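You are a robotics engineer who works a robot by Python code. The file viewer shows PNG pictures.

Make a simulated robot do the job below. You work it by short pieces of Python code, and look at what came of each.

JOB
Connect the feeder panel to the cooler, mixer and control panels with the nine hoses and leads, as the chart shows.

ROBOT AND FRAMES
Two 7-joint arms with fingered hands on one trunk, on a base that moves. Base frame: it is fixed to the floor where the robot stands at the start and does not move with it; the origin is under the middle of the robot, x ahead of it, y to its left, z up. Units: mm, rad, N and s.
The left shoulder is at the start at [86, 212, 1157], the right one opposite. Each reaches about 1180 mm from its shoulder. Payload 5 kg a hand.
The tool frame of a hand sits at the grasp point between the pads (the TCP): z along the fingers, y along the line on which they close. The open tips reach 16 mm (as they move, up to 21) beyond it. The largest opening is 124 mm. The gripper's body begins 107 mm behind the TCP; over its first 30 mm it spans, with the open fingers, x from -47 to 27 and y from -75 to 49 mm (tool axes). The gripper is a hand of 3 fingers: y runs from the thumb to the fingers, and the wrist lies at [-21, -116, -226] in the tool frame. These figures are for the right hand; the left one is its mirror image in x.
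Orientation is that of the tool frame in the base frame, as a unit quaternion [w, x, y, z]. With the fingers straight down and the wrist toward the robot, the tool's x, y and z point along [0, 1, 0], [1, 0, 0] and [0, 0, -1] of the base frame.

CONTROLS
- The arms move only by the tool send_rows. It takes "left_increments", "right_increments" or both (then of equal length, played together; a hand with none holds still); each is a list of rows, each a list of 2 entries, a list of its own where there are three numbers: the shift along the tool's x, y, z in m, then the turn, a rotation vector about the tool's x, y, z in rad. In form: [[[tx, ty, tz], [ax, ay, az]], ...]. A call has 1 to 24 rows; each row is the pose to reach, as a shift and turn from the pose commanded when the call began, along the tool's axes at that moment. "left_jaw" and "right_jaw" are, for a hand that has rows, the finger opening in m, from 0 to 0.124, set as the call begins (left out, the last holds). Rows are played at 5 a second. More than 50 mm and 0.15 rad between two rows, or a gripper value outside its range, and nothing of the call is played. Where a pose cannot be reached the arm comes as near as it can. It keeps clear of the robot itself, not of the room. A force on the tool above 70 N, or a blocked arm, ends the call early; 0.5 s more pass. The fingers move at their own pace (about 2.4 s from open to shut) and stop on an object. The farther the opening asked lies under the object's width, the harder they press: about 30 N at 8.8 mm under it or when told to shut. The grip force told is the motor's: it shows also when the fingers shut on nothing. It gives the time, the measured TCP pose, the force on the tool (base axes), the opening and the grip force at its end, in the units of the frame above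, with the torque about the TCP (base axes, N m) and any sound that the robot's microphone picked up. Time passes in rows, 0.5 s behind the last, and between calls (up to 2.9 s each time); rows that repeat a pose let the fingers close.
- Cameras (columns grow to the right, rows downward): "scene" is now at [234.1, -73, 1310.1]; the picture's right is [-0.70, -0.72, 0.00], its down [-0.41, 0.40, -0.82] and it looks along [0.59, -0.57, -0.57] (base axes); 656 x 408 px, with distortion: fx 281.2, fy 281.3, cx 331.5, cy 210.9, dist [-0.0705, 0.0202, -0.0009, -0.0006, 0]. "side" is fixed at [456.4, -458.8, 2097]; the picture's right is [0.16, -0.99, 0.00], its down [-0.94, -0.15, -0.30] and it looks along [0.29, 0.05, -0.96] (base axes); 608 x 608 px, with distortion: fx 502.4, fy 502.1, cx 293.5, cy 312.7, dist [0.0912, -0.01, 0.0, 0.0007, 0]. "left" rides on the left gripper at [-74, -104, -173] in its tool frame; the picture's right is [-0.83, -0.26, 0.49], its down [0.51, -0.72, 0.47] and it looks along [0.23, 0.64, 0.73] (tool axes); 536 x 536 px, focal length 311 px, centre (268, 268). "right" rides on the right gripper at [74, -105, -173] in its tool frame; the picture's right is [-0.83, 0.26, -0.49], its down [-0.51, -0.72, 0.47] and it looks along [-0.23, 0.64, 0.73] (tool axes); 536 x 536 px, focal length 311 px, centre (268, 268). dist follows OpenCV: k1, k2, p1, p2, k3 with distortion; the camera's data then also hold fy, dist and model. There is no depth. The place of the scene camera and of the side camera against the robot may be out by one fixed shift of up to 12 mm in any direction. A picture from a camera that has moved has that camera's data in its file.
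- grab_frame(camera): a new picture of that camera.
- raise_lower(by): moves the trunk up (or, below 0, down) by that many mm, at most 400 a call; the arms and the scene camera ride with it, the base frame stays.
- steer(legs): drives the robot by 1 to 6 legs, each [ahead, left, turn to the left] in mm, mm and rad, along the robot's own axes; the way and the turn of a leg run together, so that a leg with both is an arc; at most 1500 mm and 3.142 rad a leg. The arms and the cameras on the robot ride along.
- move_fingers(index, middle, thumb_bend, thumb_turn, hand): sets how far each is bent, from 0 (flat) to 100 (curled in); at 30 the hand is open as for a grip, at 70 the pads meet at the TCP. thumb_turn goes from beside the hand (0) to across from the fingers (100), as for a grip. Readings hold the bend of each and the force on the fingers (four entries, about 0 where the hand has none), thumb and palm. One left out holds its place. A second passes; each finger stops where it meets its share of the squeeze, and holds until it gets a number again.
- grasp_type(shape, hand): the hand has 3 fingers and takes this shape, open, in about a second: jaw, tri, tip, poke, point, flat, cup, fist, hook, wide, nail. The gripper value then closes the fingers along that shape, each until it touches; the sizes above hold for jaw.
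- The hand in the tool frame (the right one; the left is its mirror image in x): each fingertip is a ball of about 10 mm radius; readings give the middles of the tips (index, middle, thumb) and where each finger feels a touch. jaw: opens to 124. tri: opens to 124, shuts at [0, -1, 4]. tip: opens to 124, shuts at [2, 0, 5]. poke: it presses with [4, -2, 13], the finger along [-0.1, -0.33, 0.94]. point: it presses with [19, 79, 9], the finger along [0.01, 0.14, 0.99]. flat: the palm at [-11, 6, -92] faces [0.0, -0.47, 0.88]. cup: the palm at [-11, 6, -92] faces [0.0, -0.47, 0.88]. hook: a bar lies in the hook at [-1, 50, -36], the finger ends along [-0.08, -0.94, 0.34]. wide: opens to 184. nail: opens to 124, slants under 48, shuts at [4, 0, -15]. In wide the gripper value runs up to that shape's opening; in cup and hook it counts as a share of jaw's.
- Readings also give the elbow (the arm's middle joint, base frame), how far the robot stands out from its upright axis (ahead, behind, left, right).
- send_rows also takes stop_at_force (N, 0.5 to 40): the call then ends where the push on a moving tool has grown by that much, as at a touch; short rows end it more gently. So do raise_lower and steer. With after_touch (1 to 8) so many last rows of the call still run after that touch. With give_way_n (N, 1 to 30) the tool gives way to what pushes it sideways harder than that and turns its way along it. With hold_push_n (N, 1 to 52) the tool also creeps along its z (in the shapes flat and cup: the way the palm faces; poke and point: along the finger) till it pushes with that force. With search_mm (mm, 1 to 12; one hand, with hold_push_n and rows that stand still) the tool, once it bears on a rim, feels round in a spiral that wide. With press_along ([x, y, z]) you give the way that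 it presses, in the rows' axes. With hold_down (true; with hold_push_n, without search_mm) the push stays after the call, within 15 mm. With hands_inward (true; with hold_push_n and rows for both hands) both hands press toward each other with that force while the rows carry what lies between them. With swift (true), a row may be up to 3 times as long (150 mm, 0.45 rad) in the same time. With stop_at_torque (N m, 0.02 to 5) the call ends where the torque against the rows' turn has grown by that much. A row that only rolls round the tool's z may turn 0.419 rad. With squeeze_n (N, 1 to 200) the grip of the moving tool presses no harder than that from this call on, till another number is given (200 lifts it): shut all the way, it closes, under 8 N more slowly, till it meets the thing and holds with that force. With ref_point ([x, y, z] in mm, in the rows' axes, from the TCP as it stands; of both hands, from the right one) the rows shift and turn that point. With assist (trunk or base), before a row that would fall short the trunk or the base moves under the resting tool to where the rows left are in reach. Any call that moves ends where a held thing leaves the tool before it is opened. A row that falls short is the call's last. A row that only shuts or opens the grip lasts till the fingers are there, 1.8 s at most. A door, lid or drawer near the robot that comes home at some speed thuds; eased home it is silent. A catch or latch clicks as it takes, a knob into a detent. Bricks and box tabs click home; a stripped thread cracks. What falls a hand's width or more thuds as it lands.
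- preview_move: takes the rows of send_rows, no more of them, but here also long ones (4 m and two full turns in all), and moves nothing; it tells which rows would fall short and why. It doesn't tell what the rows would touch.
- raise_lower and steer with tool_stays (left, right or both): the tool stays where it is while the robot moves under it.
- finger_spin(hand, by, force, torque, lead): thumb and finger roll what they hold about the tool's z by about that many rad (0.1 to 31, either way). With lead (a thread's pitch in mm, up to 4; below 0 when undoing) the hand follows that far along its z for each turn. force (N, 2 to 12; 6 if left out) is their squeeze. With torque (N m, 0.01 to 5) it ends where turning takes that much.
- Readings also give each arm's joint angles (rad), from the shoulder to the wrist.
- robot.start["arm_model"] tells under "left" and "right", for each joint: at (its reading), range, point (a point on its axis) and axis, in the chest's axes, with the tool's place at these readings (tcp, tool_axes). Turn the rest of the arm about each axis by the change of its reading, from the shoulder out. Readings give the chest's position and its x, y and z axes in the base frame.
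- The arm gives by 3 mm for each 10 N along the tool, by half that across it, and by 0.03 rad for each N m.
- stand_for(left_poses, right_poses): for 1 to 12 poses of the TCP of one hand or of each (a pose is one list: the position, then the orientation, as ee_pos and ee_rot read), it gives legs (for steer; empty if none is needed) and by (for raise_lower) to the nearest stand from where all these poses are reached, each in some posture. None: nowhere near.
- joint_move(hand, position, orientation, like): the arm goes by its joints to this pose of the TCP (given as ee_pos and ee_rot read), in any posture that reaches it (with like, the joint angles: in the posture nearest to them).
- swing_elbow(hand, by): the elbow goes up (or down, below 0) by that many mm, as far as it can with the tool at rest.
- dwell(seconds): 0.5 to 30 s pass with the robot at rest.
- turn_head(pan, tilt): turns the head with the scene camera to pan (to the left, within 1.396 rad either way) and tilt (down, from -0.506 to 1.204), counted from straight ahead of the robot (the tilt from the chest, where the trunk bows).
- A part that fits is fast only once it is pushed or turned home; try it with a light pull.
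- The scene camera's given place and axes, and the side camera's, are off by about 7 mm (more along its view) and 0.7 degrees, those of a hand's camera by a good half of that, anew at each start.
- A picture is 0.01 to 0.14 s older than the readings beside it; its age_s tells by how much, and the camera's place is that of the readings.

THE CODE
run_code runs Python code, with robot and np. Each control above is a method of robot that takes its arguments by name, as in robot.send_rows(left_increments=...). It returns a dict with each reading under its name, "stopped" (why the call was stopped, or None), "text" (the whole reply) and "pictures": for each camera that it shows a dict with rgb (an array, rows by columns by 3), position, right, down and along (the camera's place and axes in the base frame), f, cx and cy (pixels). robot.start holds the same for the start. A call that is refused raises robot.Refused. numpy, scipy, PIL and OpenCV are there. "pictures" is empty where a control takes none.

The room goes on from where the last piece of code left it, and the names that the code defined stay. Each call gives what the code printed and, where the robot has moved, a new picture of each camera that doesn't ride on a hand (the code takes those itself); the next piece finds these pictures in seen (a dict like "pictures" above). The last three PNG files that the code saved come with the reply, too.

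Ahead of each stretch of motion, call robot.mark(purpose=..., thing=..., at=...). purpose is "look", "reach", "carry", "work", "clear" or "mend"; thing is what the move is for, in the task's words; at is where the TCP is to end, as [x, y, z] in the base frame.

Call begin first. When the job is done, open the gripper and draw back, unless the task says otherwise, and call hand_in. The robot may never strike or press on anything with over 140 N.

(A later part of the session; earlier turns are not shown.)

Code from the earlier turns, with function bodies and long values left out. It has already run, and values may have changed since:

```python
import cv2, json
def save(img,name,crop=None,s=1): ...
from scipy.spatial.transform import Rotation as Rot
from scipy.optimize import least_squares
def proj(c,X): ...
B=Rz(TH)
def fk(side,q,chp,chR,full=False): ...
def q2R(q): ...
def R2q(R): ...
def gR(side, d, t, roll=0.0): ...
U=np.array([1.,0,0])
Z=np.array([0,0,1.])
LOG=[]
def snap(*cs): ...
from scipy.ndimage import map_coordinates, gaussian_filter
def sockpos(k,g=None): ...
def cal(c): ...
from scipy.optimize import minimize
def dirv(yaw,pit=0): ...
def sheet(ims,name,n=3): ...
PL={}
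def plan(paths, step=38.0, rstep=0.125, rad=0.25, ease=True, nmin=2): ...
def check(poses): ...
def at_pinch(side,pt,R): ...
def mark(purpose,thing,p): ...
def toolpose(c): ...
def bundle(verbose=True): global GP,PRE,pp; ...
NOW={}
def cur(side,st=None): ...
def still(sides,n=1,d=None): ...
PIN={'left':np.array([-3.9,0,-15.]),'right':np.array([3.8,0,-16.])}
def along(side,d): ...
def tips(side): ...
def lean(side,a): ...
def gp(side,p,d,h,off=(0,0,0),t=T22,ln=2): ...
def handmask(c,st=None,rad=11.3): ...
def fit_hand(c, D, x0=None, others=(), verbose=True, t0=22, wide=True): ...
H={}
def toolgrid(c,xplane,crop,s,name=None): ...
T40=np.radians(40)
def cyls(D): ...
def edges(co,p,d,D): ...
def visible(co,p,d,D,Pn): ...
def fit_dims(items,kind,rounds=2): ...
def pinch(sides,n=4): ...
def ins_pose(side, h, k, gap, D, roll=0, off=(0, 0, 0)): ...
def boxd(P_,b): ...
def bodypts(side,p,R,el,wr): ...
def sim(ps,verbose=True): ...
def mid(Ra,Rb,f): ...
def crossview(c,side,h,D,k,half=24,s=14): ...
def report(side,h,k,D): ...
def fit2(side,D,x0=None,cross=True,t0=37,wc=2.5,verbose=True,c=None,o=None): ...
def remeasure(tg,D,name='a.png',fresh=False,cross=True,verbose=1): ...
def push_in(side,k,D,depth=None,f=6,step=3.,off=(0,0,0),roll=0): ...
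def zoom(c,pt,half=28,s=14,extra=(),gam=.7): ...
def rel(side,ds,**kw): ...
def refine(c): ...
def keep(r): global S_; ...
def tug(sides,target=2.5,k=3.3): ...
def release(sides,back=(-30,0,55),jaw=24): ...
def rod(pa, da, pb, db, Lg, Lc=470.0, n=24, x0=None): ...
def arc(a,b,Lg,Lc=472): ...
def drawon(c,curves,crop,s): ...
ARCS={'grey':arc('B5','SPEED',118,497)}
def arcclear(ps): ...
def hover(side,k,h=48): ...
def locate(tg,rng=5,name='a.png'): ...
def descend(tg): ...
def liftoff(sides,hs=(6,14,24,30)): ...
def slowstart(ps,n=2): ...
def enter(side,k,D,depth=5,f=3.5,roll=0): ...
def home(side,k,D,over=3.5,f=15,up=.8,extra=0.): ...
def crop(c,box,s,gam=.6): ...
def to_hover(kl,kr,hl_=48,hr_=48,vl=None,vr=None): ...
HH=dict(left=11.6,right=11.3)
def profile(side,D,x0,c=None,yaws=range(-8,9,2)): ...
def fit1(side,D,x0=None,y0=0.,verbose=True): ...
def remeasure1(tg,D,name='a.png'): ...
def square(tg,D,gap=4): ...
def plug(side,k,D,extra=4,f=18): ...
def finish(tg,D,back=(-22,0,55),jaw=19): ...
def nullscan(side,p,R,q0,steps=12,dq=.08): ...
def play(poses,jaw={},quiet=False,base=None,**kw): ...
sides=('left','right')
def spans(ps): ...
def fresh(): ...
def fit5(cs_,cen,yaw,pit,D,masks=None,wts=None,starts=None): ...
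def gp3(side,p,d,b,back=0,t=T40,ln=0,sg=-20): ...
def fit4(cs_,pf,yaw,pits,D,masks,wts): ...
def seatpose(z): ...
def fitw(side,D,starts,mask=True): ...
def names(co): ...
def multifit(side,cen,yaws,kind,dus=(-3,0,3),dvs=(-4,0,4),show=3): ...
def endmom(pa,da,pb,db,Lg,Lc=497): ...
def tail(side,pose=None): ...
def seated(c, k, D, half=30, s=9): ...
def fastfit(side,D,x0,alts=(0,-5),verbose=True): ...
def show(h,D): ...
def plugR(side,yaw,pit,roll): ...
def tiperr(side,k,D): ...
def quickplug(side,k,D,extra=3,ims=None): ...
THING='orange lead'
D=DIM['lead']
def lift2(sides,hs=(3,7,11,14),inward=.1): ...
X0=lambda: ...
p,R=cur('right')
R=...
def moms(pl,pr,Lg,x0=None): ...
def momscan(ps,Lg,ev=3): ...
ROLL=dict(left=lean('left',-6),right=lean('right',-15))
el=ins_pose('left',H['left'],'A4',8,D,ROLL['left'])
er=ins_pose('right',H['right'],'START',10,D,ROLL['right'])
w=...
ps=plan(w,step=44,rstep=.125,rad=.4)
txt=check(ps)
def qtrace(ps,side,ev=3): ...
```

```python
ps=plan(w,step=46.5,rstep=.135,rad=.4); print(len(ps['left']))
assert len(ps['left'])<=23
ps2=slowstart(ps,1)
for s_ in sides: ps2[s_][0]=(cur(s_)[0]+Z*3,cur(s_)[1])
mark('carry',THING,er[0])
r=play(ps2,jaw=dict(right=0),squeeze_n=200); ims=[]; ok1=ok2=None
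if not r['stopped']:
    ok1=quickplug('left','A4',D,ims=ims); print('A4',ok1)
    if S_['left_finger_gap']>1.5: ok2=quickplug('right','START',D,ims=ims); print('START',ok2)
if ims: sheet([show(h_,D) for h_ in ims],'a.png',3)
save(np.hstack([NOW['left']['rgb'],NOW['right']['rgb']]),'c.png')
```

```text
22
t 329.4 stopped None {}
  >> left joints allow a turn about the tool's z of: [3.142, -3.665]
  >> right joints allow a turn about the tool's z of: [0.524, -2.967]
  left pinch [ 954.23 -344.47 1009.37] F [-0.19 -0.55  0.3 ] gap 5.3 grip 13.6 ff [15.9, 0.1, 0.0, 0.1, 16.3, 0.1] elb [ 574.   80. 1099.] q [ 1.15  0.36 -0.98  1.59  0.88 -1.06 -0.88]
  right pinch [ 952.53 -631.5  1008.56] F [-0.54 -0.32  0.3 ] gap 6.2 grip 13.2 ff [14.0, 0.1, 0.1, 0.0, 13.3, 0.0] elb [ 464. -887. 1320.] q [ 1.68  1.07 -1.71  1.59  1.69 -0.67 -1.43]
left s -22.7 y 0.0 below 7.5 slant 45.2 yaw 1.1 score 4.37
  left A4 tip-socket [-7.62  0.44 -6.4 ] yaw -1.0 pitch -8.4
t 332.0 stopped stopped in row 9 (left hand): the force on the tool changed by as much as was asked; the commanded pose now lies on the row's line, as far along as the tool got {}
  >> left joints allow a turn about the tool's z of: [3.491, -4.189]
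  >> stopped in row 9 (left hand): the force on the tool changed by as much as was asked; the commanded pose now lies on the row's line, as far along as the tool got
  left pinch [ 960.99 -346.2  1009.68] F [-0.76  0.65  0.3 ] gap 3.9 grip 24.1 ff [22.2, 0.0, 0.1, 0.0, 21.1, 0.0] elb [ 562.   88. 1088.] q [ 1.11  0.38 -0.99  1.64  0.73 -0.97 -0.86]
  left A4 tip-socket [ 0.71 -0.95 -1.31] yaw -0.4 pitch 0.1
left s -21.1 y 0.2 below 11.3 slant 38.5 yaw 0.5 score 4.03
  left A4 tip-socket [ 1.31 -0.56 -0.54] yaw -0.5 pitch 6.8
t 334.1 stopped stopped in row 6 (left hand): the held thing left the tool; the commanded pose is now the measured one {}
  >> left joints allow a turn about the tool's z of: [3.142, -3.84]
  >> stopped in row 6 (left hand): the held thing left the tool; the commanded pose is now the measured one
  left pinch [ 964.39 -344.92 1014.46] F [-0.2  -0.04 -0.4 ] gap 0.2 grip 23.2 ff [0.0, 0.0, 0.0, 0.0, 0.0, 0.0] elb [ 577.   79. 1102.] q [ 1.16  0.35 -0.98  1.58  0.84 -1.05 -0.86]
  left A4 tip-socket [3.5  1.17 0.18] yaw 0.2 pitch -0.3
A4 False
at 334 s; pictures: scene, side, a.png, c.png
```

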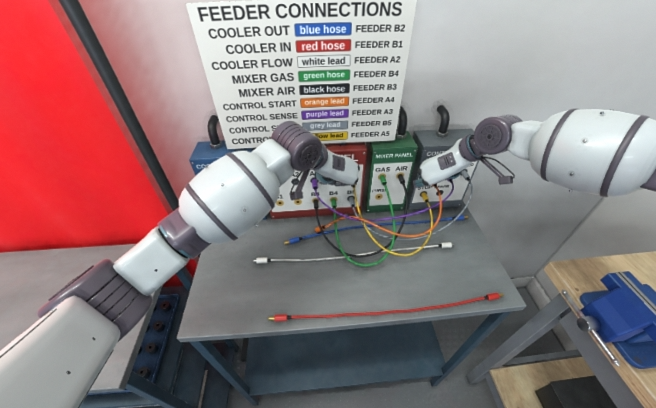

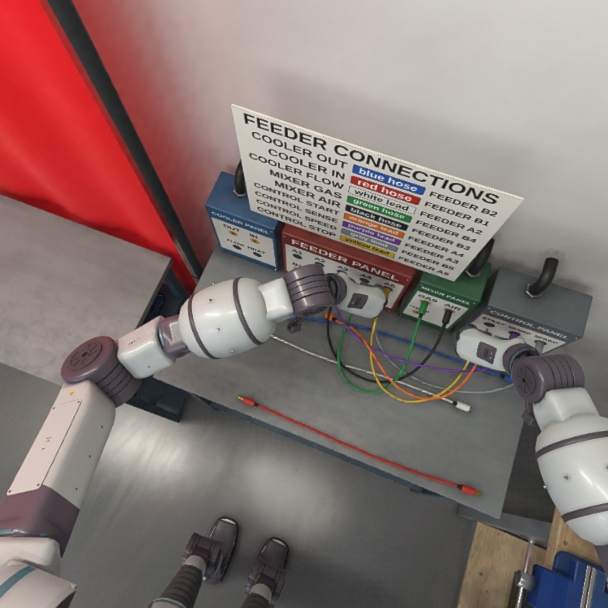

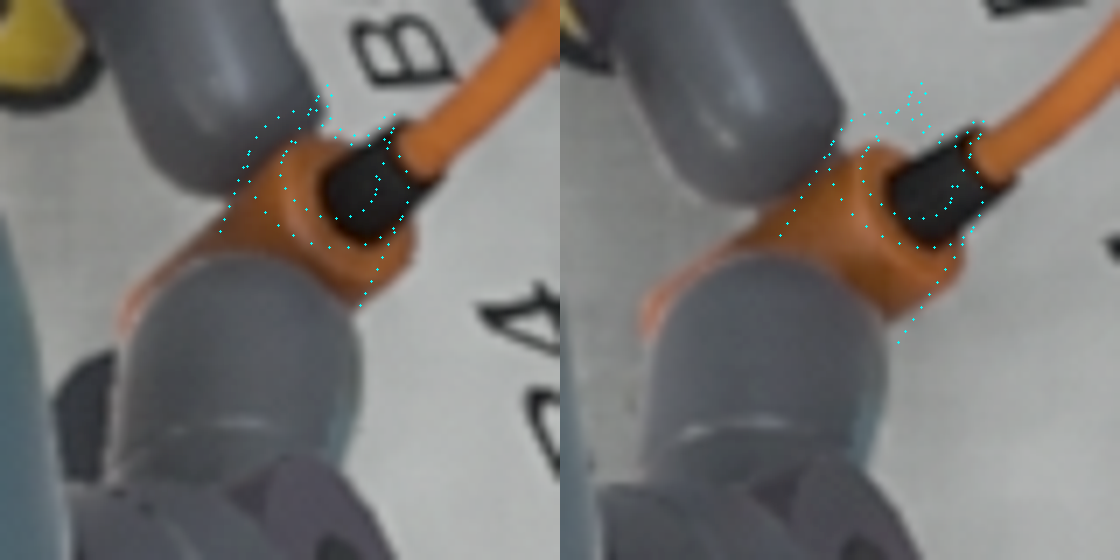

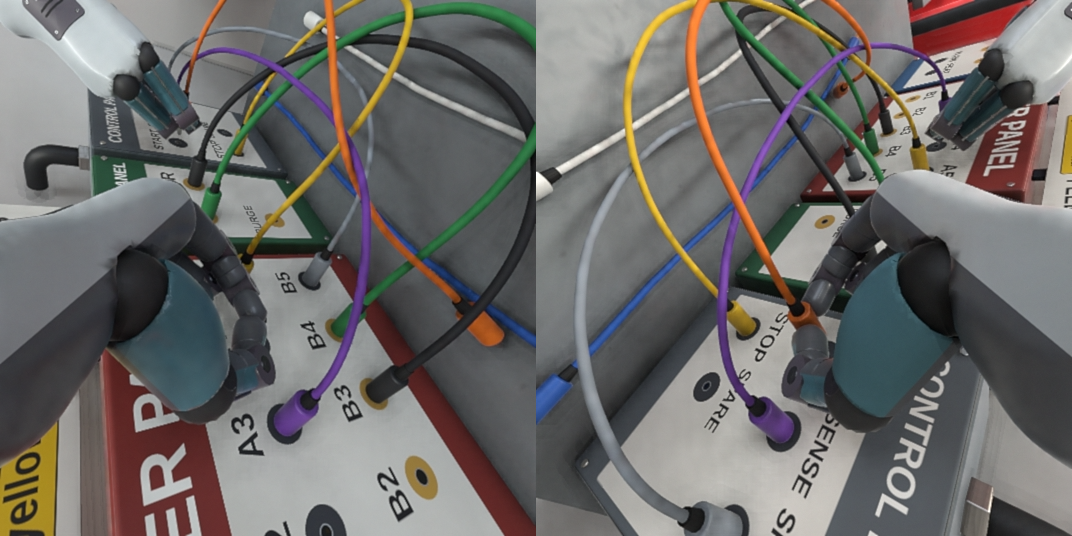

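```python
_ff=fastfit
def fastfit(side,D,x0,alts=(0,-6,-12,-18),verbose=True):
    out=[]
    for a in alts:
        x=np.array(x0[:5],float); x[2]+=-a*.12; x[3]+=np.radians(a)*20
        out.append(_ff(side,D,x,alts=(0,),verbose=False))
    h=max(out,key=lambda h:h['sc']); x=h['x']
    if verbose: print(side,'s %.1f y %.1f below %.1f slant %.1f yaw %.1f'%(-18.5-x[0],x[1],x[2],np.degrees(x[3]/20),np.degrees(x[4]/20)),'scores',[(round(np.degrees(o['x'][3]/20)),round(o['sc'],1)) for o in out])
    return h
p,R=cur('left'); mark('mend',THING,p+[-22,0,45])
lw=plan(dict(left=[(p+np.array([-25,8,42]),R)]),step=25,ease=False)['left']
H['right']=fastfit('right',D,H['right']['x']); report('right',H['right'],'START',D); ims=[H['right']]
q_=ins_pose('right',H['right'],'START',5,D,ROLL['right']); rw=plan(dict(right=[q_]),step=30,rstep=.1,ease=False,nmin=len(lw))['right']
ok2=None
if np.degrees(H['right']['x'][3]/20)>26 and len(rw)==len(lw):
    r=play(dict(left=lw,right=rw),jaw=dict(left=22))
    ok2=quickplug('right','START',D,ims=ims,extra=5); print('START',ok2)
sheet([show(h_,D) for h_ in ims],'a.png',3); save(np.hstack([NOW['left']['rgb'],NOW['right']['rgb']]),'c.png')
```

```text
right s -20.1 y 0.3 below 5.2 slant 35.1 yaw 0.6 scores [(35, np.float64(5.9)), (35, np.float64(5.9)), (35, np.float64(5.9)), (35, np.float64(5.9))]
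  right START tip-socket [-8.79  2.3   0.98] yaw 1.3 pitch 1.3
t 336.0 stopped None {}
  >> left joints allow a turn about the tool's z of: [3.142, -3.491]
  >> right joints allow a turn about the tool's z of: [0.524, -2.793]
  left pinch [ 938.69 -338.44 1058.52] F [ 0.39 -0.84  0.3 ] gap 20.8 grip 0.1 ff [0.1, 0.0, 0.0, 0.1, 0.1, 0.1] elb [ 576.   93. 1113.] q [ 1.18  0.39 -0.96  1.69  0.85 -1.14 -0.81]
  right pinch [ 956.41 -633.19 1010.24] F [-0.25 -0.26  0.1 ] gap 7.0 grip 13.5 ff [11.8, 0.1, 0.0, 0.1, 11.3, 0.0] elb [ 470. -886. 1324.] q [ 1.68  1.06 -1.71  1.58  1.7  -0.69 -1.41]
right s -20.0 y 0.3 below 5.4 slant 35.8 yaw 0.6 scores [(36, np.float64(5.8)), (36, np.float64(5.8)), (25, np.float64(3.8)), (18, np.float64(3.7))]
  right START tip-socket [-5.38 -0.36  1.64] yaw -0.2 pitch -0.7
t 337.5 stopped None {}
  >> right joints allow a turn about the tool's z of: [0.524, -2.793]
  right pinch [ 966.39 -633.23 1007.89] F [-2.88  1.93 -0.3 ] gap 6.9 grip 27.4 ff [18.0, 0.0, 0.1, 0.0, 16.0, 0.0] elb [ 476. -881. 1321.] q [ 1.67  1.04 -1.7   1.55  1.7  -0.68 -1.42]
  right START tip-socket [ 4.66 -0.37 -0.44] yaw -0.2 pitch -0.2
t 339.5 stopped None {'heard': 'snap'}
  >> right joints allow a turn about the tool's z of: [0.349, -2.967]
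  >> heard: snap
  right pinch [ 974.31 -631.27 1007.69] F [-8.2   1.88 -2.9 ] gap 6.1 grip 30.0 ff [29.1, 0.1, 0.0, 0.0, 27.1, 0.0] elb [ 469. -883. 1314.] q [ 1.65  1.06 -1.7   1.57  1.64 -0.59 -1.41]
  right START tip-socket [12.95  1.63  2.06] yaw -0.1 pitch 4.8
START True
at 339 s; pictures: scene, side, a.png, c.png
```

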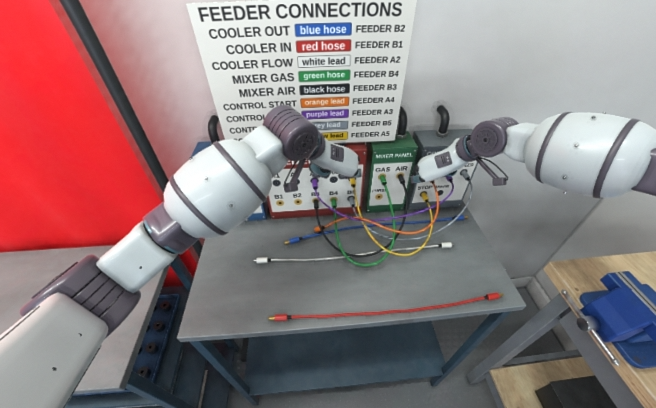

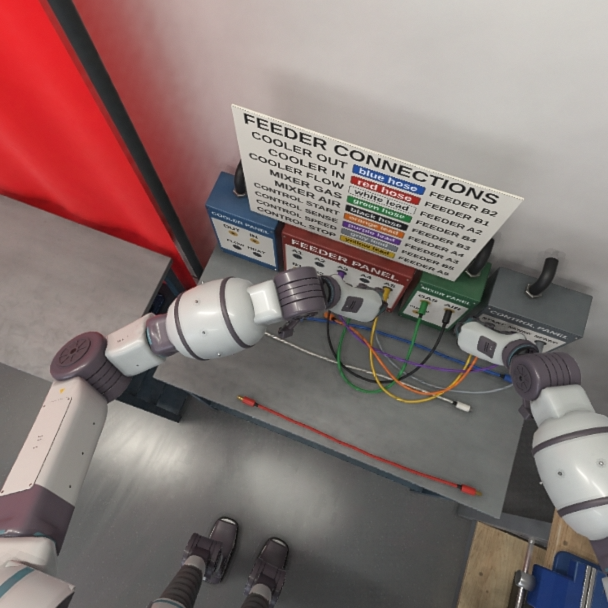

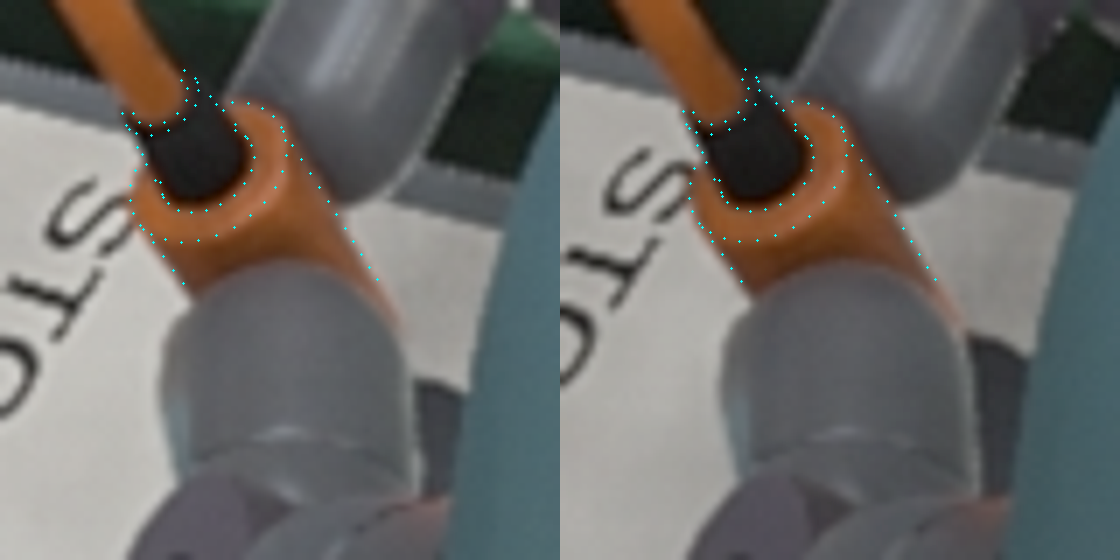

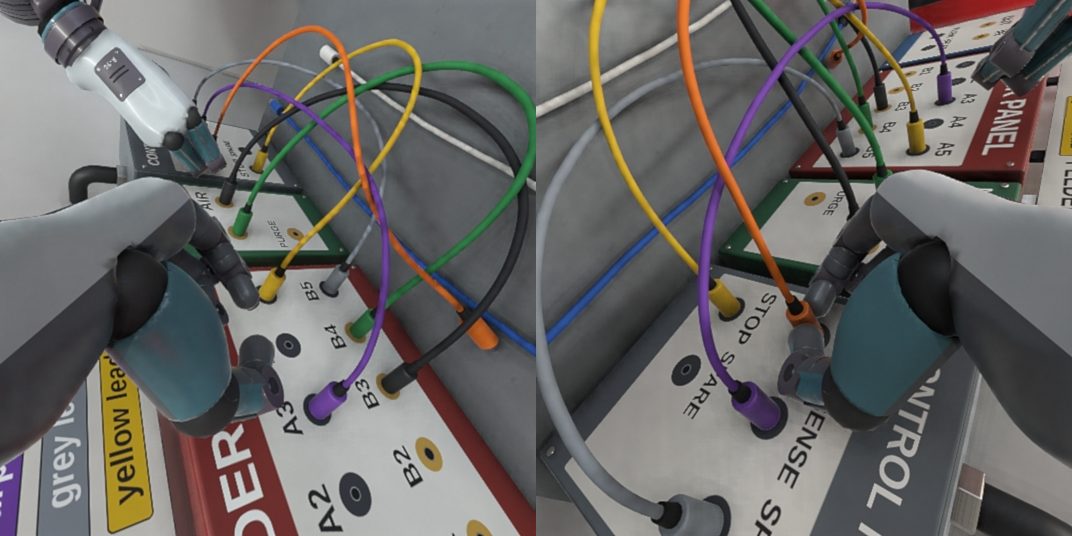

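```python
def finish2(tg,D,back=None,jaw=19):
    sides=tuple(tg); ps={}
    for s_ in sides:
        p,R=cur(s_); F=(B.T@np.array(S_[s_+'_wrist_force']))[0]; L=(2.5-F)/1.8
        ps[s_]=[(p-U*L*a,R) for a in(.5,.9,1,1)]
    mark('work',THING,ps[sides[0]][-1][0]); r=play(ps); ok=not r['stopped']
    for s_,k in tg.items():
        H[s_]=fastfit(s_,D,H[s_]['x'],alts=(0,-4),verbose=False); report(s_,H[s_],k,D); ok&=tiperr(s_,k,D)[0]>D['Lp']-2.6
    print('stayed home',ok)
    if ok:
        mark('clear',THING,cur(sides[0])[0]+[-22,0,50])
        r=play({s_:[(cur(s_)[0]+U*2.5,cur(s_)[1])] for s_ in sides},jaw={s_:jaw for s_ in sides},quiet=True); print({s_:r[s_+'_finger_gap'] for s_ in sides})
        if min(r[s_+'_finger_gap'] for s_ in sides)<16: r=keep(robot.send_rows(**still(sides,1))); print({s_:r[s_+'_finger_gap'] for s_ in sides})
        w={}
        for s_ in sides:
            p,R=cur(s_); up=np.cross(U,R[:,1]); up*=np.sign(up[2]); w[s_]=[(p-U*22+up*52,R)]
        play(plan(w,step=22))
    return ok
finish2(dict(right='START'),D)
cs=snap('scene','side')
sheet([seated(NOW['right'],k,D,40,7) for k in('START','SENSE','SPEED')]+[seated(NOW['left'],k,D,20,14) for k in('START','SENSE','STOP')],'a.png',3)
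save(np.hstack([NOW['left']['rgb'],NOW['right']['rgb']]),'c.png'); save(np.vstack([crop(cs['scene'],(270,170,490,280),6,.8),crop(cs['side'],(290,290,510,420),6,.8)]),'b.png')
```

```text
t 340.3 stopped None {}
  >> right joints allow a turn about the tool's z of: [0.349, -2.967]
  right pinch [ 973.53 -631.8  1007.71] F [ 2.19  1.2  -0.7 ] gap 5.5 grip 30.3 ff [26.4, 0.1, 0.0, 0.0, 24.5, 0.0] elb [ 466. -886. 1316.] q [ 1.65  1.06 -1.7   1.58  1.63 -0.59 -1.4 ]
  right START tip-socket [12.11  0.43  1.68] yaw -1.0 pitch 5.6
stayed home True
{'right': 20.4}
t 343.0 stopped None {}
  >> right joints allow a turn about the tool's z of: [5.411, -2.967]
  right pinch [ 952.85 -619.1  1059.11] F [-0.12 -0.85 -0.6 ] gap 20.2 grip 0.1 ff [0.0, 0.0, 0.0, 0.1, 0.0, 0.1] elb [ 449. -895. 1336.] q [ 1.72  1.11 -1.69  1.68  1.58 -0.65 -1.3 ]
START offset [-0.02 -0.07  0.07] [0.23 2.86] -541
SENSE offset [-0.36  0.01 -0.03] [-0.72  4.18] -503
SPEED offset [1.07 0.38 0.32] [0.46 3.  ] -499
START offset [-1.3  -0.09  0.16] [1.96 3.07] -551
SENSE offset [-1.74 -0.12  0.06] [-1.14  1.97] -540
STOP offset [-1.15 -0.03 -0.01] [-0.28  0.52] -506
at 343 s; pictures: scene, side, a.png, c.png, b.png
```

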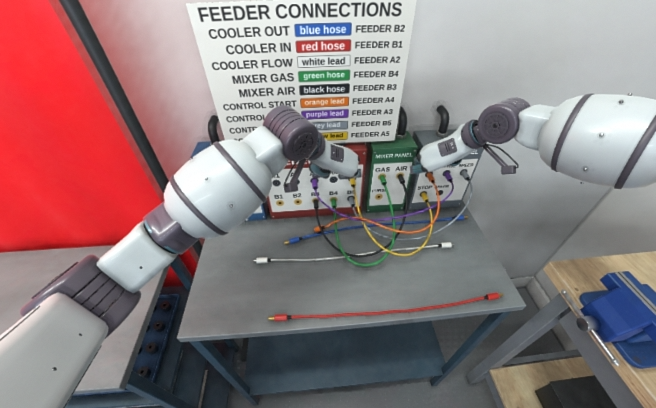

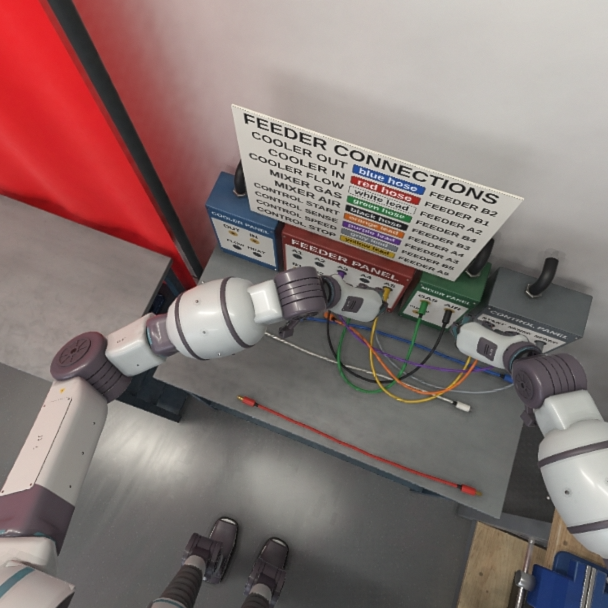

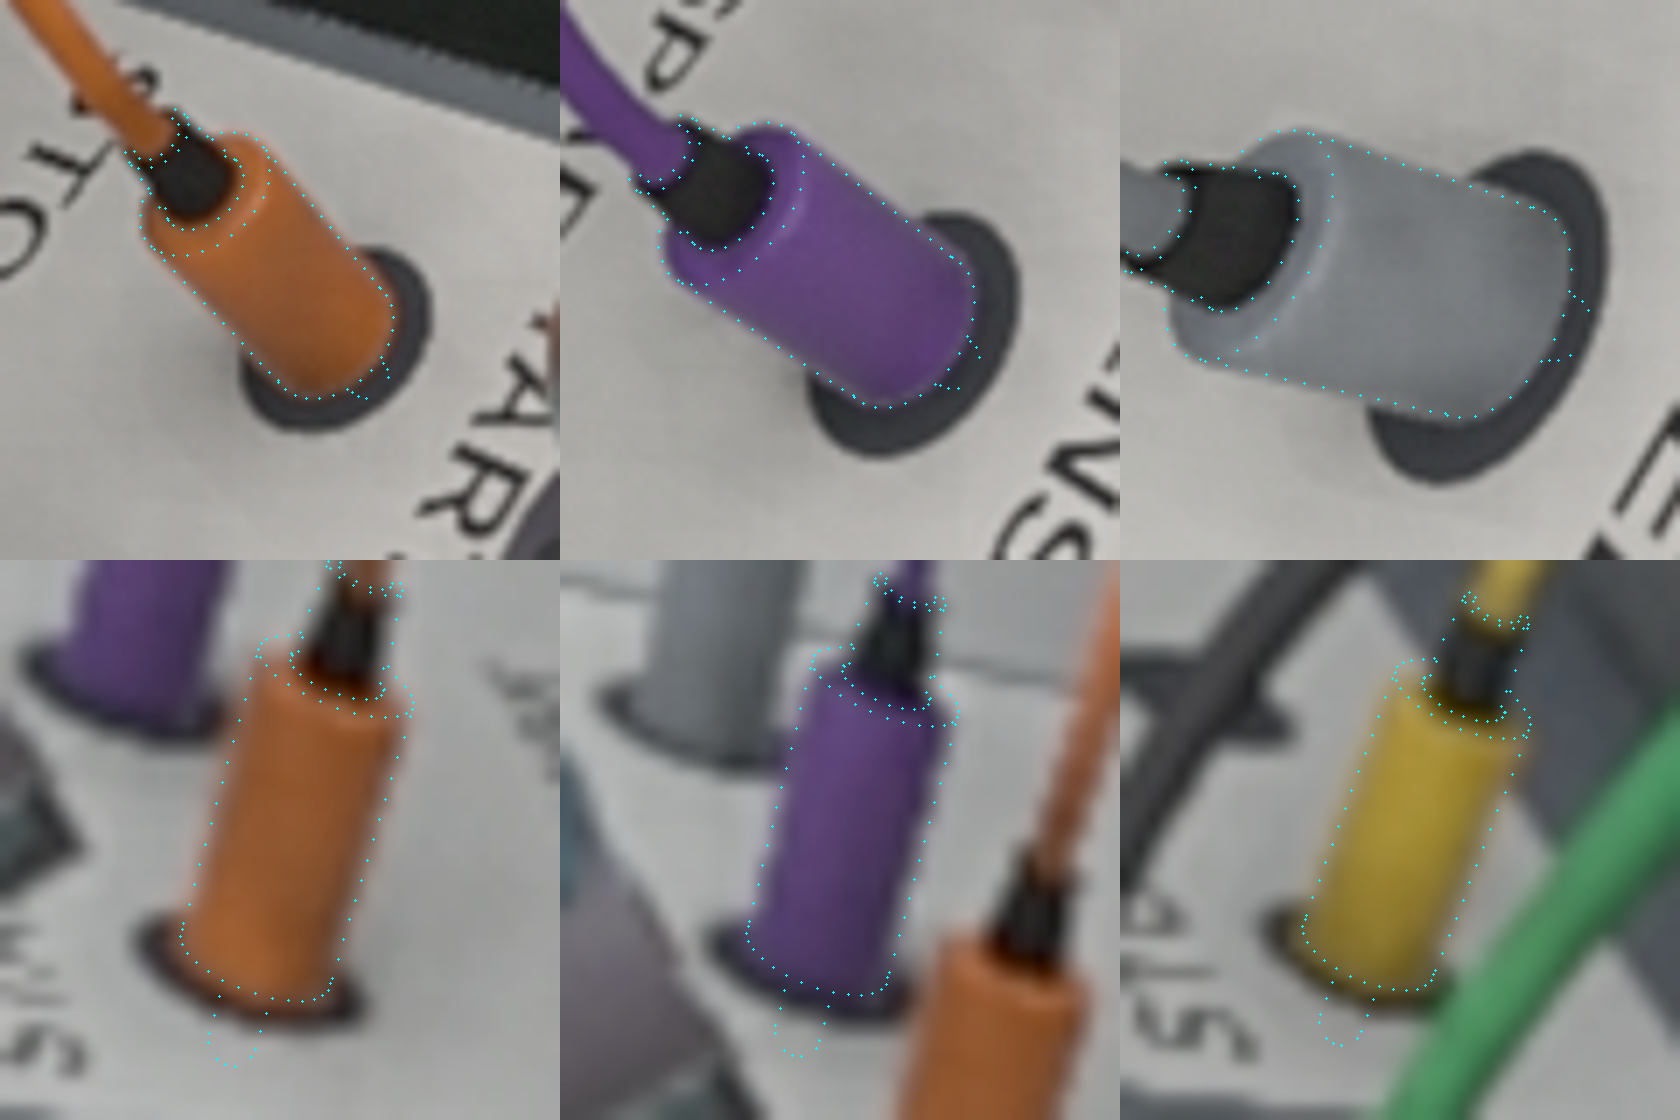

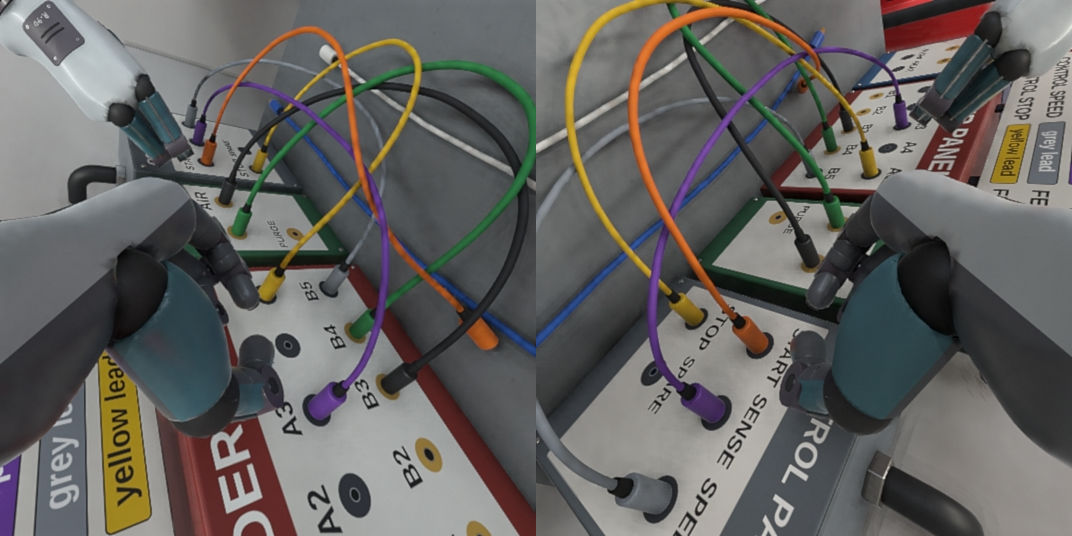

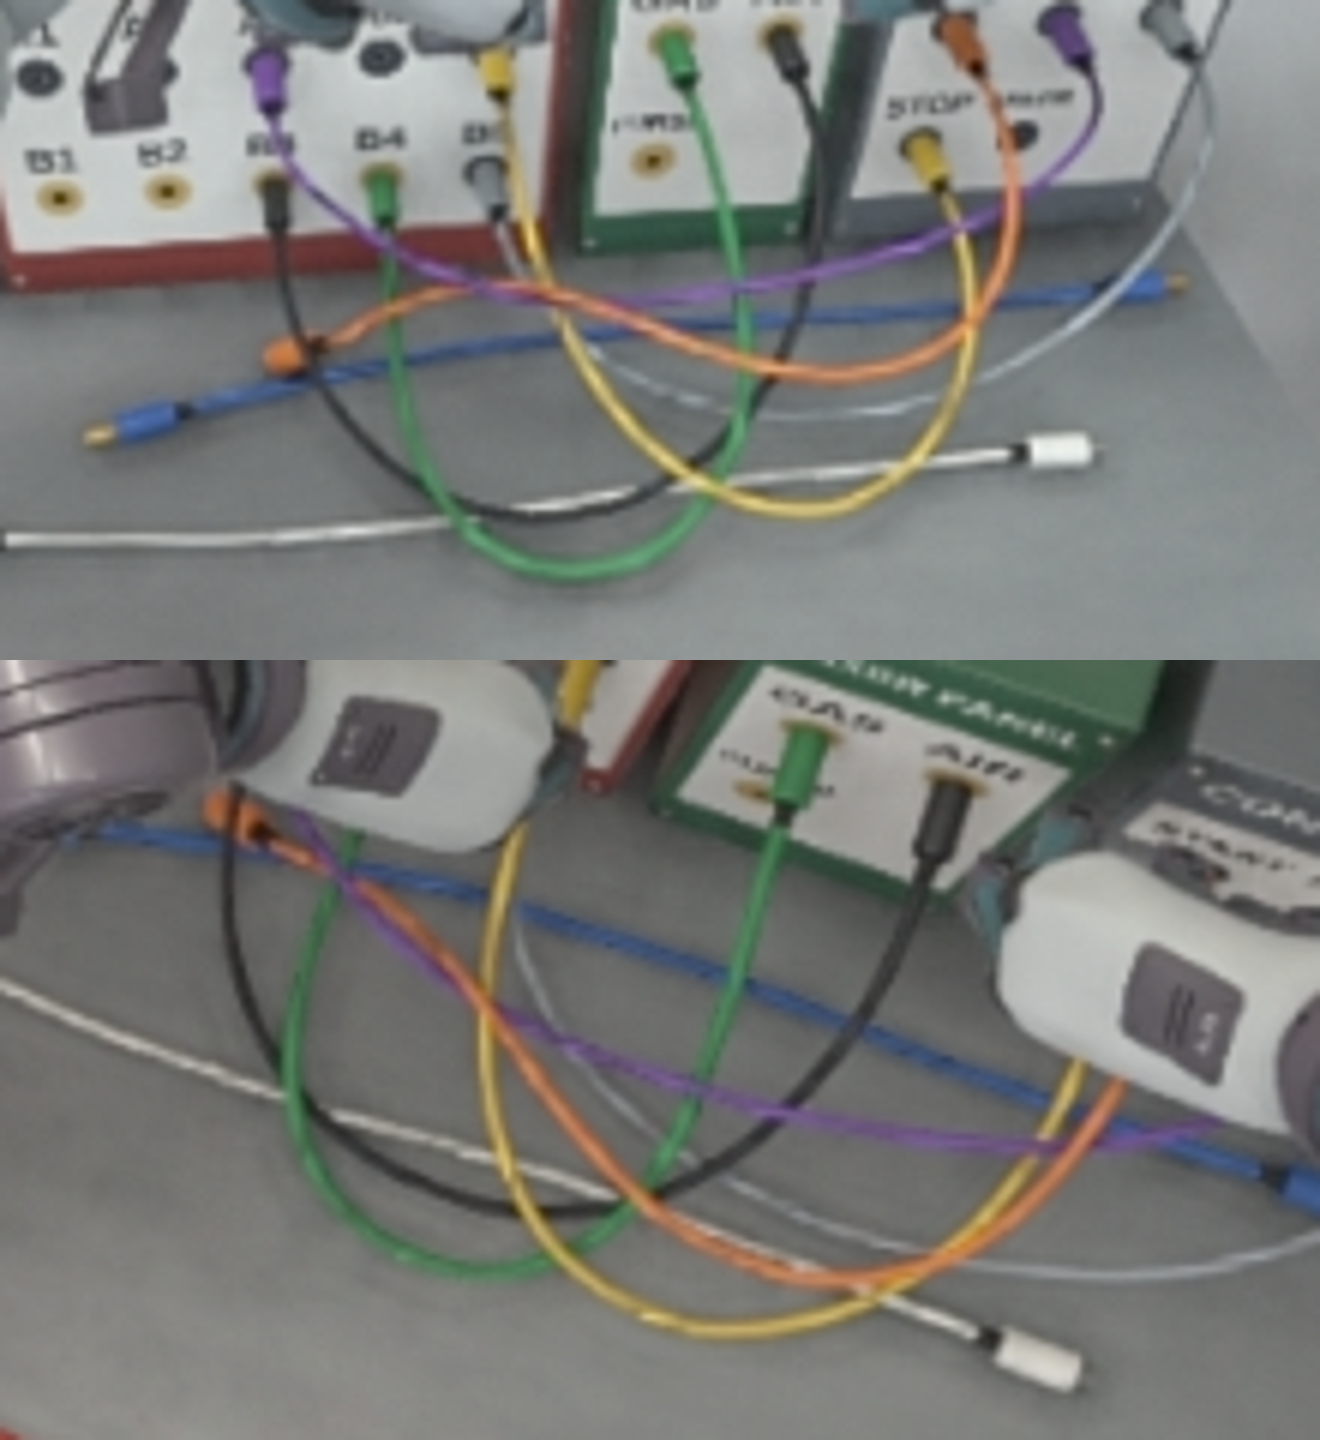

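```python
from scipy.interpolate import CubicSpline
from scipy.ndimage import distance_transform_edt
def colmask(c,col):
    hsv=cv2.cvtColor(c['rgb'],cv2.COLOR_RGB2HSV).astype(int); h_,s_,v_=hsv[...,0],hsv[...,1],hsv[...,2]
    if col=='orange': return (h_>=6)&(h_<=17)&(s_>95)&(v_>70)
    if col=='blue': return (h_>=103)&(h_<=118)&(s_>110)&(v_>60)
    if col=='red': return ((h_<=4)|(h_>=175))&(s_>120)&(v_>70)
def trace(views,init,col,wts=None,n=70,reg=.02):
    ccs=[cal(c) for c in views]; dts=[]
    for c in views:
        m_=colmask(c,col); m4=cv2.resize(gaussian_filter(m_.astype(np.float32),.6),None,fx=3,fy=3,interpolation=cv2.INTER_CUBIC)>.4
        din=distance_transform_edt(m4); ridge=m4&(din>=cv2.dilate(din.astype(np.float32),np.ones((3,3)))-.75)
        dts.append(gaussian_filter(distance_transform_edt(~ridge)/3,1))
    init=np.array(init,float); t=np.r_[0,np.cumsum(np.linalg.norm(np.diff(init,axis=0),axis=1))]; tt=np.linspace(0,t[-1],n)
    def curve(x): return CubicSpline(t,np.vstack([init[0],x.reshape(-1,3)]))(tt)
    tg_=CubicSpline(t,init)(t,1)[1:]; tg_/=np.linalg.norm(tg_,axis=1)[:,None]
    def f(x):
        Q=curve(x); r=[]
        for cc,dt in zip(ccs,dts):
            uv=proj(cc,Q@B.T); r.append(map_coordinates(dt,[(uv[:,1]+.5)*3-.5,(uv[:,0]+.5)*3-.5],order=1,mode='nearest'))
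        dx=x.reshape(-1,3)-init[1:]
        return np.r_[np.concatenate(r),reg*dx.ravel(),.5*(dx*tg_).sum(1),.6*np.diff(Q,3,axis=0).ravel()]
    x=init[1:].ravel()
    for fs in(8,3,1): x=least_squares(f,x,loss='cauchy',f_scale=fs,diff_step=2e-4,max_nfev=40).x
    return curve(x)
views=[cs['scene'],cs['side'],NOW['left'],NOW['right']]
Qo=trace(views,[sockpos('START')-40*U,(885,-625,992),(825,-590,975),(800,-530,975),(825,-460,985),(865,-405,985),(895,-365,955),(908,-335,920),(915,-312,890)],'orange')
sl=np.r_[0,np.cumsum(np.linalg.norm(np.diff(Qo,axis=0),axis=1))]; print(sl[-1]); print([(round(a),np.round(b).tolist()) for a,b in zip(sl[::4],Qo[::4])])
cu=[(Qo,(0,255,255))]
save(np.vstack([drawon(views[0],cu,(290,170,490,270),6),drawon(views[1],cu,(300,295,500,415),6)]),'a.png'); save(np.hstack([drawon(views[2],cu,(180,0,536,380),2),drawon(views[3],cu,(50,0,406,380),2)]),'b.png')
```

```text
496.0511697393825
[(0, [953.0, -636.0, 1003.0]), (42, [911.0, -633.0, 997.0]), (78, [877.0, -627.0, 990.0]), (109, [850.0, -615.0, 982.0]), (136, [829.0, -600.0, 974.0]), (161, [813.0, -581.0, 969.0]), (186, [804.0, -558.0, 966.0]), (211, [800.0, -534.0, 965.0]), (237, [802.0, -508.0, 967.0]), (264, [810.0, -482.0, 969.0]), (293, [823.0, -456.0, 971.0]), (322, [839.0, -432.0, 973.0]), (349, [855.0, -410.0, 970.0]), (376, [871.0, -390.0, 963.0]), (402, [883.0, -371.0, 951.0]), (429, [892.0, -349.0, 937.0]), (457, [900.0, -330.0, 919.0]), (487, [910.0, -319.0, 893.0])]
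at 343 s; pictures: a.png, b.png
```

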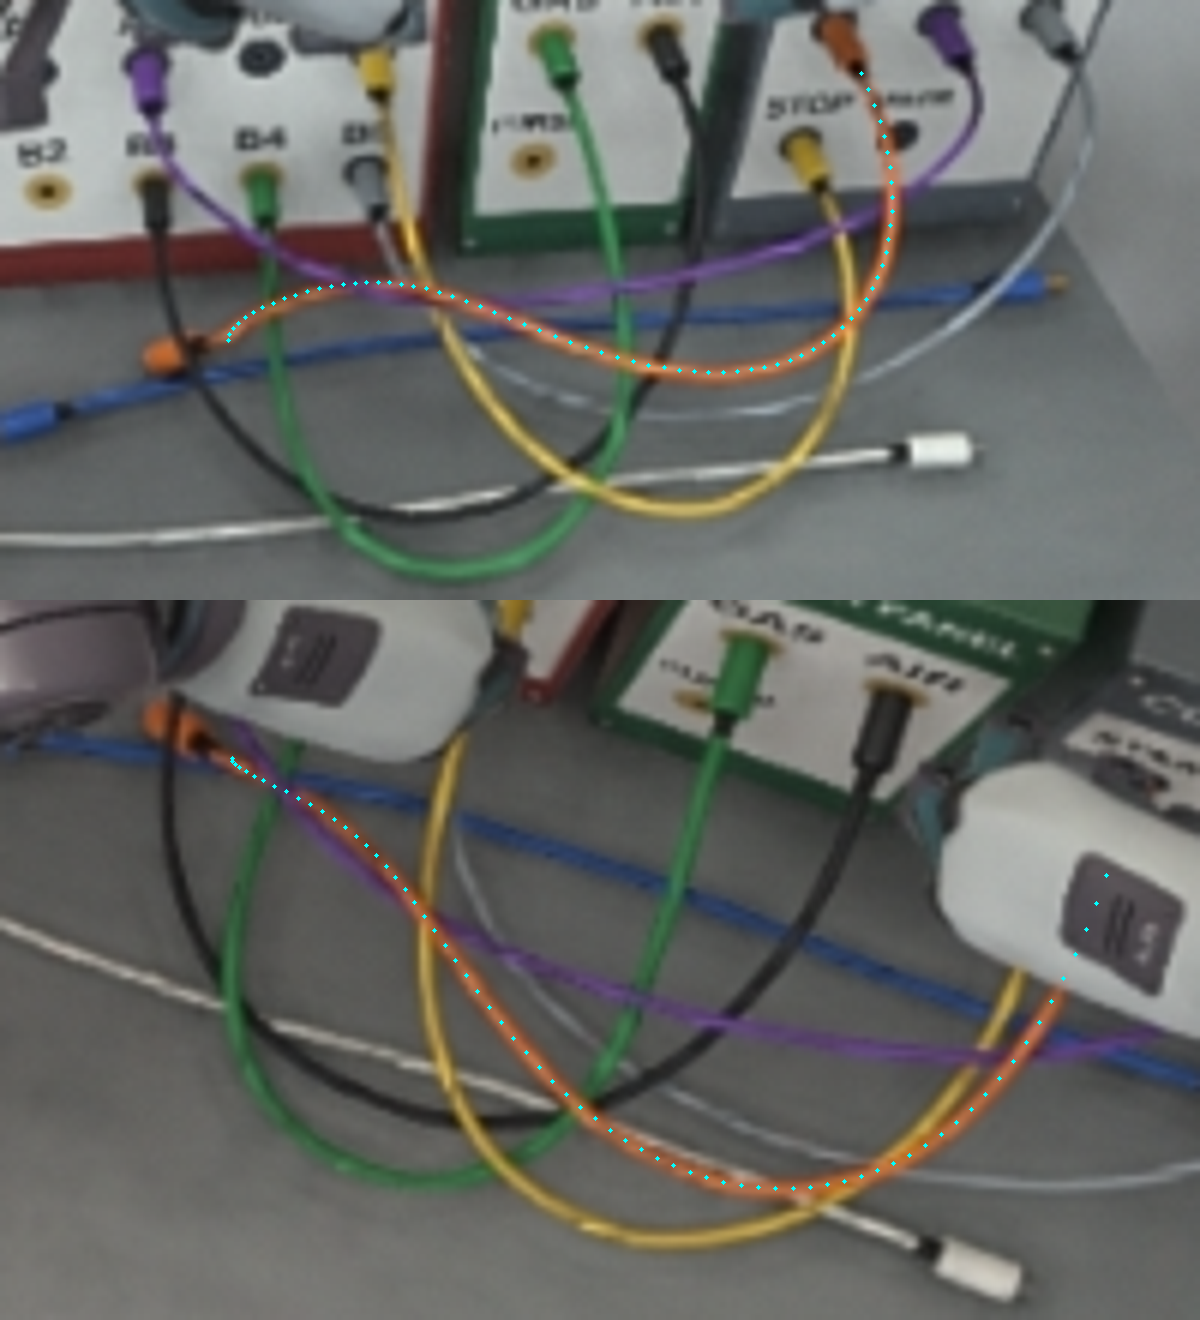

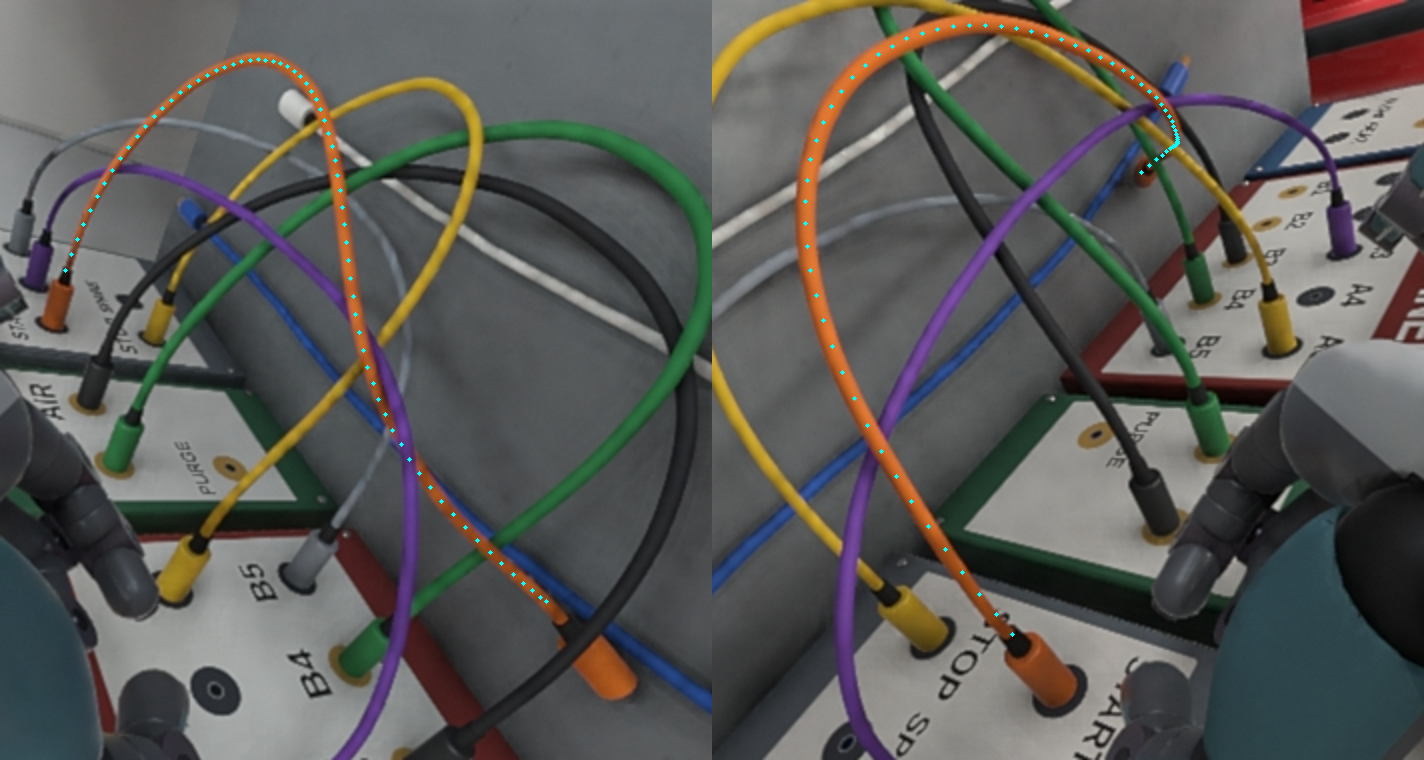

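```python
ARCS['orange']=Qo[::3]
def hang(Pp,sP,pa,da,Lg=118,Lc=497,wp=130,n=25,x0=None):
    l=Lc/n; iP=int(round(sP/l))
    def pts(x): return np.vstack([pa,x.reshape(-1,3)])
    def f(x):
        Q=pts(x); e=np.diff(Q,axis=0); ln=np.linalg.norm(e,axis=1); t=e/ln[:,None]
        k=np.vstack([(t[0]-da)*1.41,np.diff(t,axis=0)]); pc=Q[-1]+25*t[-1]
        return np.r_[k.ravel()/np.sqrt(l),(ln-l)*.5,np.sqrt(2*l/Lg**3*(Q[1:,2]-500)),np.sqrt(2*wp/Lg**3*(pc[2]-500)),(Q[iP]-Pp)*.3]
    if x0 is None:
        hd=Pp-pa; hd[2]=0; hd/=np.linalg.norm(hd)
        x0=np.vstack([pa+(Pp-pa)*i/iP+da*25*np.sin(np.pi*i/iP) for i in range(1,iP+1)]+[Pp+hd*l*i*.5-Z*l*i*.8 for i in range(1,n-iP+1)])
    r_=minimize(lambda x:(f(x)**2).sum(),least_squares(f,np.ravel(x0),max_nfev=150).x,method='L-BFGS-B',options=dict(maxiter=200)); Q=pts(r_.x)
    d=Q[-1]-Q[-2]; d/=np.linalg.norm(d); tP=Q[iP+1]-Q[iP-1]; tP/=np.linalg.norm(tP)
    print(Pp,'chord',round(np.linalg.norm(Pp-pa)),'tangent yaw %.0f pitch %.0f'%(np.degrees(np.arctan2(tP[1],tP[0])),np.degrees(np.arcsin(tP[2]))),'plug front',np.round(Q[-1]+40*d),'dir',d); return Q
for Pp in((820,-500,1100),(800,-560,1180),(745,-520,1140),(750,-470,1095),(775,-455,1110),(800,-440,1110)):
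    hang(np.array(Pp,float),300,sockpos('START')-40*U,-U)
iP=int(np.argmin(abs(sl-300))); P0=Qo[iP]; tP=Qo[iP+1]-Qo[iP-1]; tP/=np.linalg.norm(tP); print(P0,tP)
def cabR(yaw,pit,t): return gR('right',-dirv(np.radians(yaw),np.radians(pit)),np.radians(t),0)
for t_ in(0,-15,-30):
    R1=cabR(58,3,t_); R0=cur('right')[1]
    w=dict(right=[at_pinch('right',(890,-560,1085),mid(R0,R1,.45)),at_pinch('right',P0-R1[:,2]*70,mid(R0,R1,.95)),at_pinch('right',P0-R1[:,2]*35,R1),at_pinch('right',P0,R1),at_pinch('right',(800,-560,1180),cabR(120,15,t_)),at_pinch('right',(765,-465,1100),cabR(115,0,t_))])
    p_=plan(w,step=42,rstep=.14,rad=.2); print(t_,check(p_).split('\n')[0]); sim(p_); qtrace(p_,'right',6)
```

```text
[ 820. -500. 1100.] chord 214 tangent yaw 72 pitch -26 plug front [ 848. -413.  887.] dir [ 0.06  0.19 -0.98]
[ 800. -560. 1180.] chord 246 tangent yaw 100 pitch -5 plug front [ 779. -444.  986.] dir [-0.05  0.27 -0.96]
[ 745. -520. 1140.] chord 275 tangent yaw 127 pitch -13 plug front [ 680. -433.  939.] dir [-0.15  0.2  -0.97]
[ 750. -470. 1095.] chord 278 tangent yaw 120 pitch -19 plug front [ 699. -384.  888.] dir [-0.11  0.19 -0.97]
[ 775. -455. 1110.] chord 276 tangent yaw 113 pitch -16 plug front [ 734. -359.  906.] dir [-0.09  0.22 -0.97]
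[ 800. -440. 1110.] chord 271 tangent yaw 104 pitch -16 plug front [ 775. -339.  905.] dir [-0.06  0.23 -0.97]
[ 826.46 -450.11  971.83] [0.53 0.85 0.06]
0 every row is in reach
 sim right joint margin 0.29 (j4) least clearance (59, 'panel', 11) elbow [ 428. -907. 1310.]
 arm to arm 41 row 16 (np.int64(6), np.int64(9)) rows 30 pinch span max 276
0 [ 1.73  1.11 -1.7   1.71  1.5  -0.63 -1.15] [ 448. -898. 1338.]
6 [ 1.67  1.13 -1.61  1.98  0.8  -0.86  0.26] [ 440. -902. 1326.]
12 [ 1.54  0.99 -1.5   2.1   0.62 -1.38  1.22] [ 492. -862. 1286.]
18 [ 1.4   0.93 -1.45  2.09  0.63 -1.49  1.68] [ 500. -844. 1240.]
24 [ 1.58  1.27 -1.34  2.03  1.45 -0.96  0.51] [ 381. -931. 1327.]
29 [ 1.56  1.15 -1.42  2.22  1.04 -1.07  0.74] [ 428. -907. 1310.]
-15 every row is in reach
 sim right joint margin 0.33 (j4) least clearance (59, 'panel', 11) elbow [ 404. -920. 1317.]
 arm to arm 75 row 29 (np.int64(8), np.int64(13)) rows 30 pinch span max 276
0 [ 1.73  1.12 -1.7   1.71  1.53 -0.63 -1.17] [ 448. -898. 1337.]
6 [ 1.66  1.17 -1.61  1.95  0.92 -0.72  0.2 ] [ 426. -910. 1327.]
12 [ 1.49  1.11 -1.48  2.13  0.6  -1.12  1.28] [ 443. -896. 1286.]
18 [ 1.33  1.02 -1.43  2.13  0.55 -1.25  1.85] [ 460. -873. 1236.]
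24 [ 1.56  1.3  -1.38  1.94  1.76 -0.83  0.37] [ 368. -936. 1325.]
29 [ 1.57  1.21 -1.46  2.14  1.31 -0.86  0.65] [ 404. -920. 1317.]
-30 every row is in reach
 sim right joint margin 0.30 (j4) least clearance (58, 'panel', 11) elbow [ 390. -927. 1320.]
 arm to arm 77 row 30 (np.int64(8), np.int64(13)) rows 31 pinch span max 277
0 [ 1.73  1.12 -1.69  1.7   1.55 -0.63 -1.19] [ 448. -898. 1336.]
6 [ 1.67  1.19 -1.64  1.9   1.09 -0.58  0.04] [ 416. -915. 1330.]
12 [ 1.43  1.21 -1.46  2.11  0.59 -0.81  1.26] [ 398. -919. 1288.]
18 [ 1.18  1.06 -1.38  2.15  0.34 -1.1   2.11] [ 430. -883. 1210.]
24 [ 1.54  1.32 -1.48  1.93  1.92 -0.62  0.4 ] [ 358. -939. 1321.]
30 [ 1.59  1.25 -1.54  2.05  1.67 -0.68  0.45] [ 390. -927. 1320.]
at 343 s; pictures: scene, side
```

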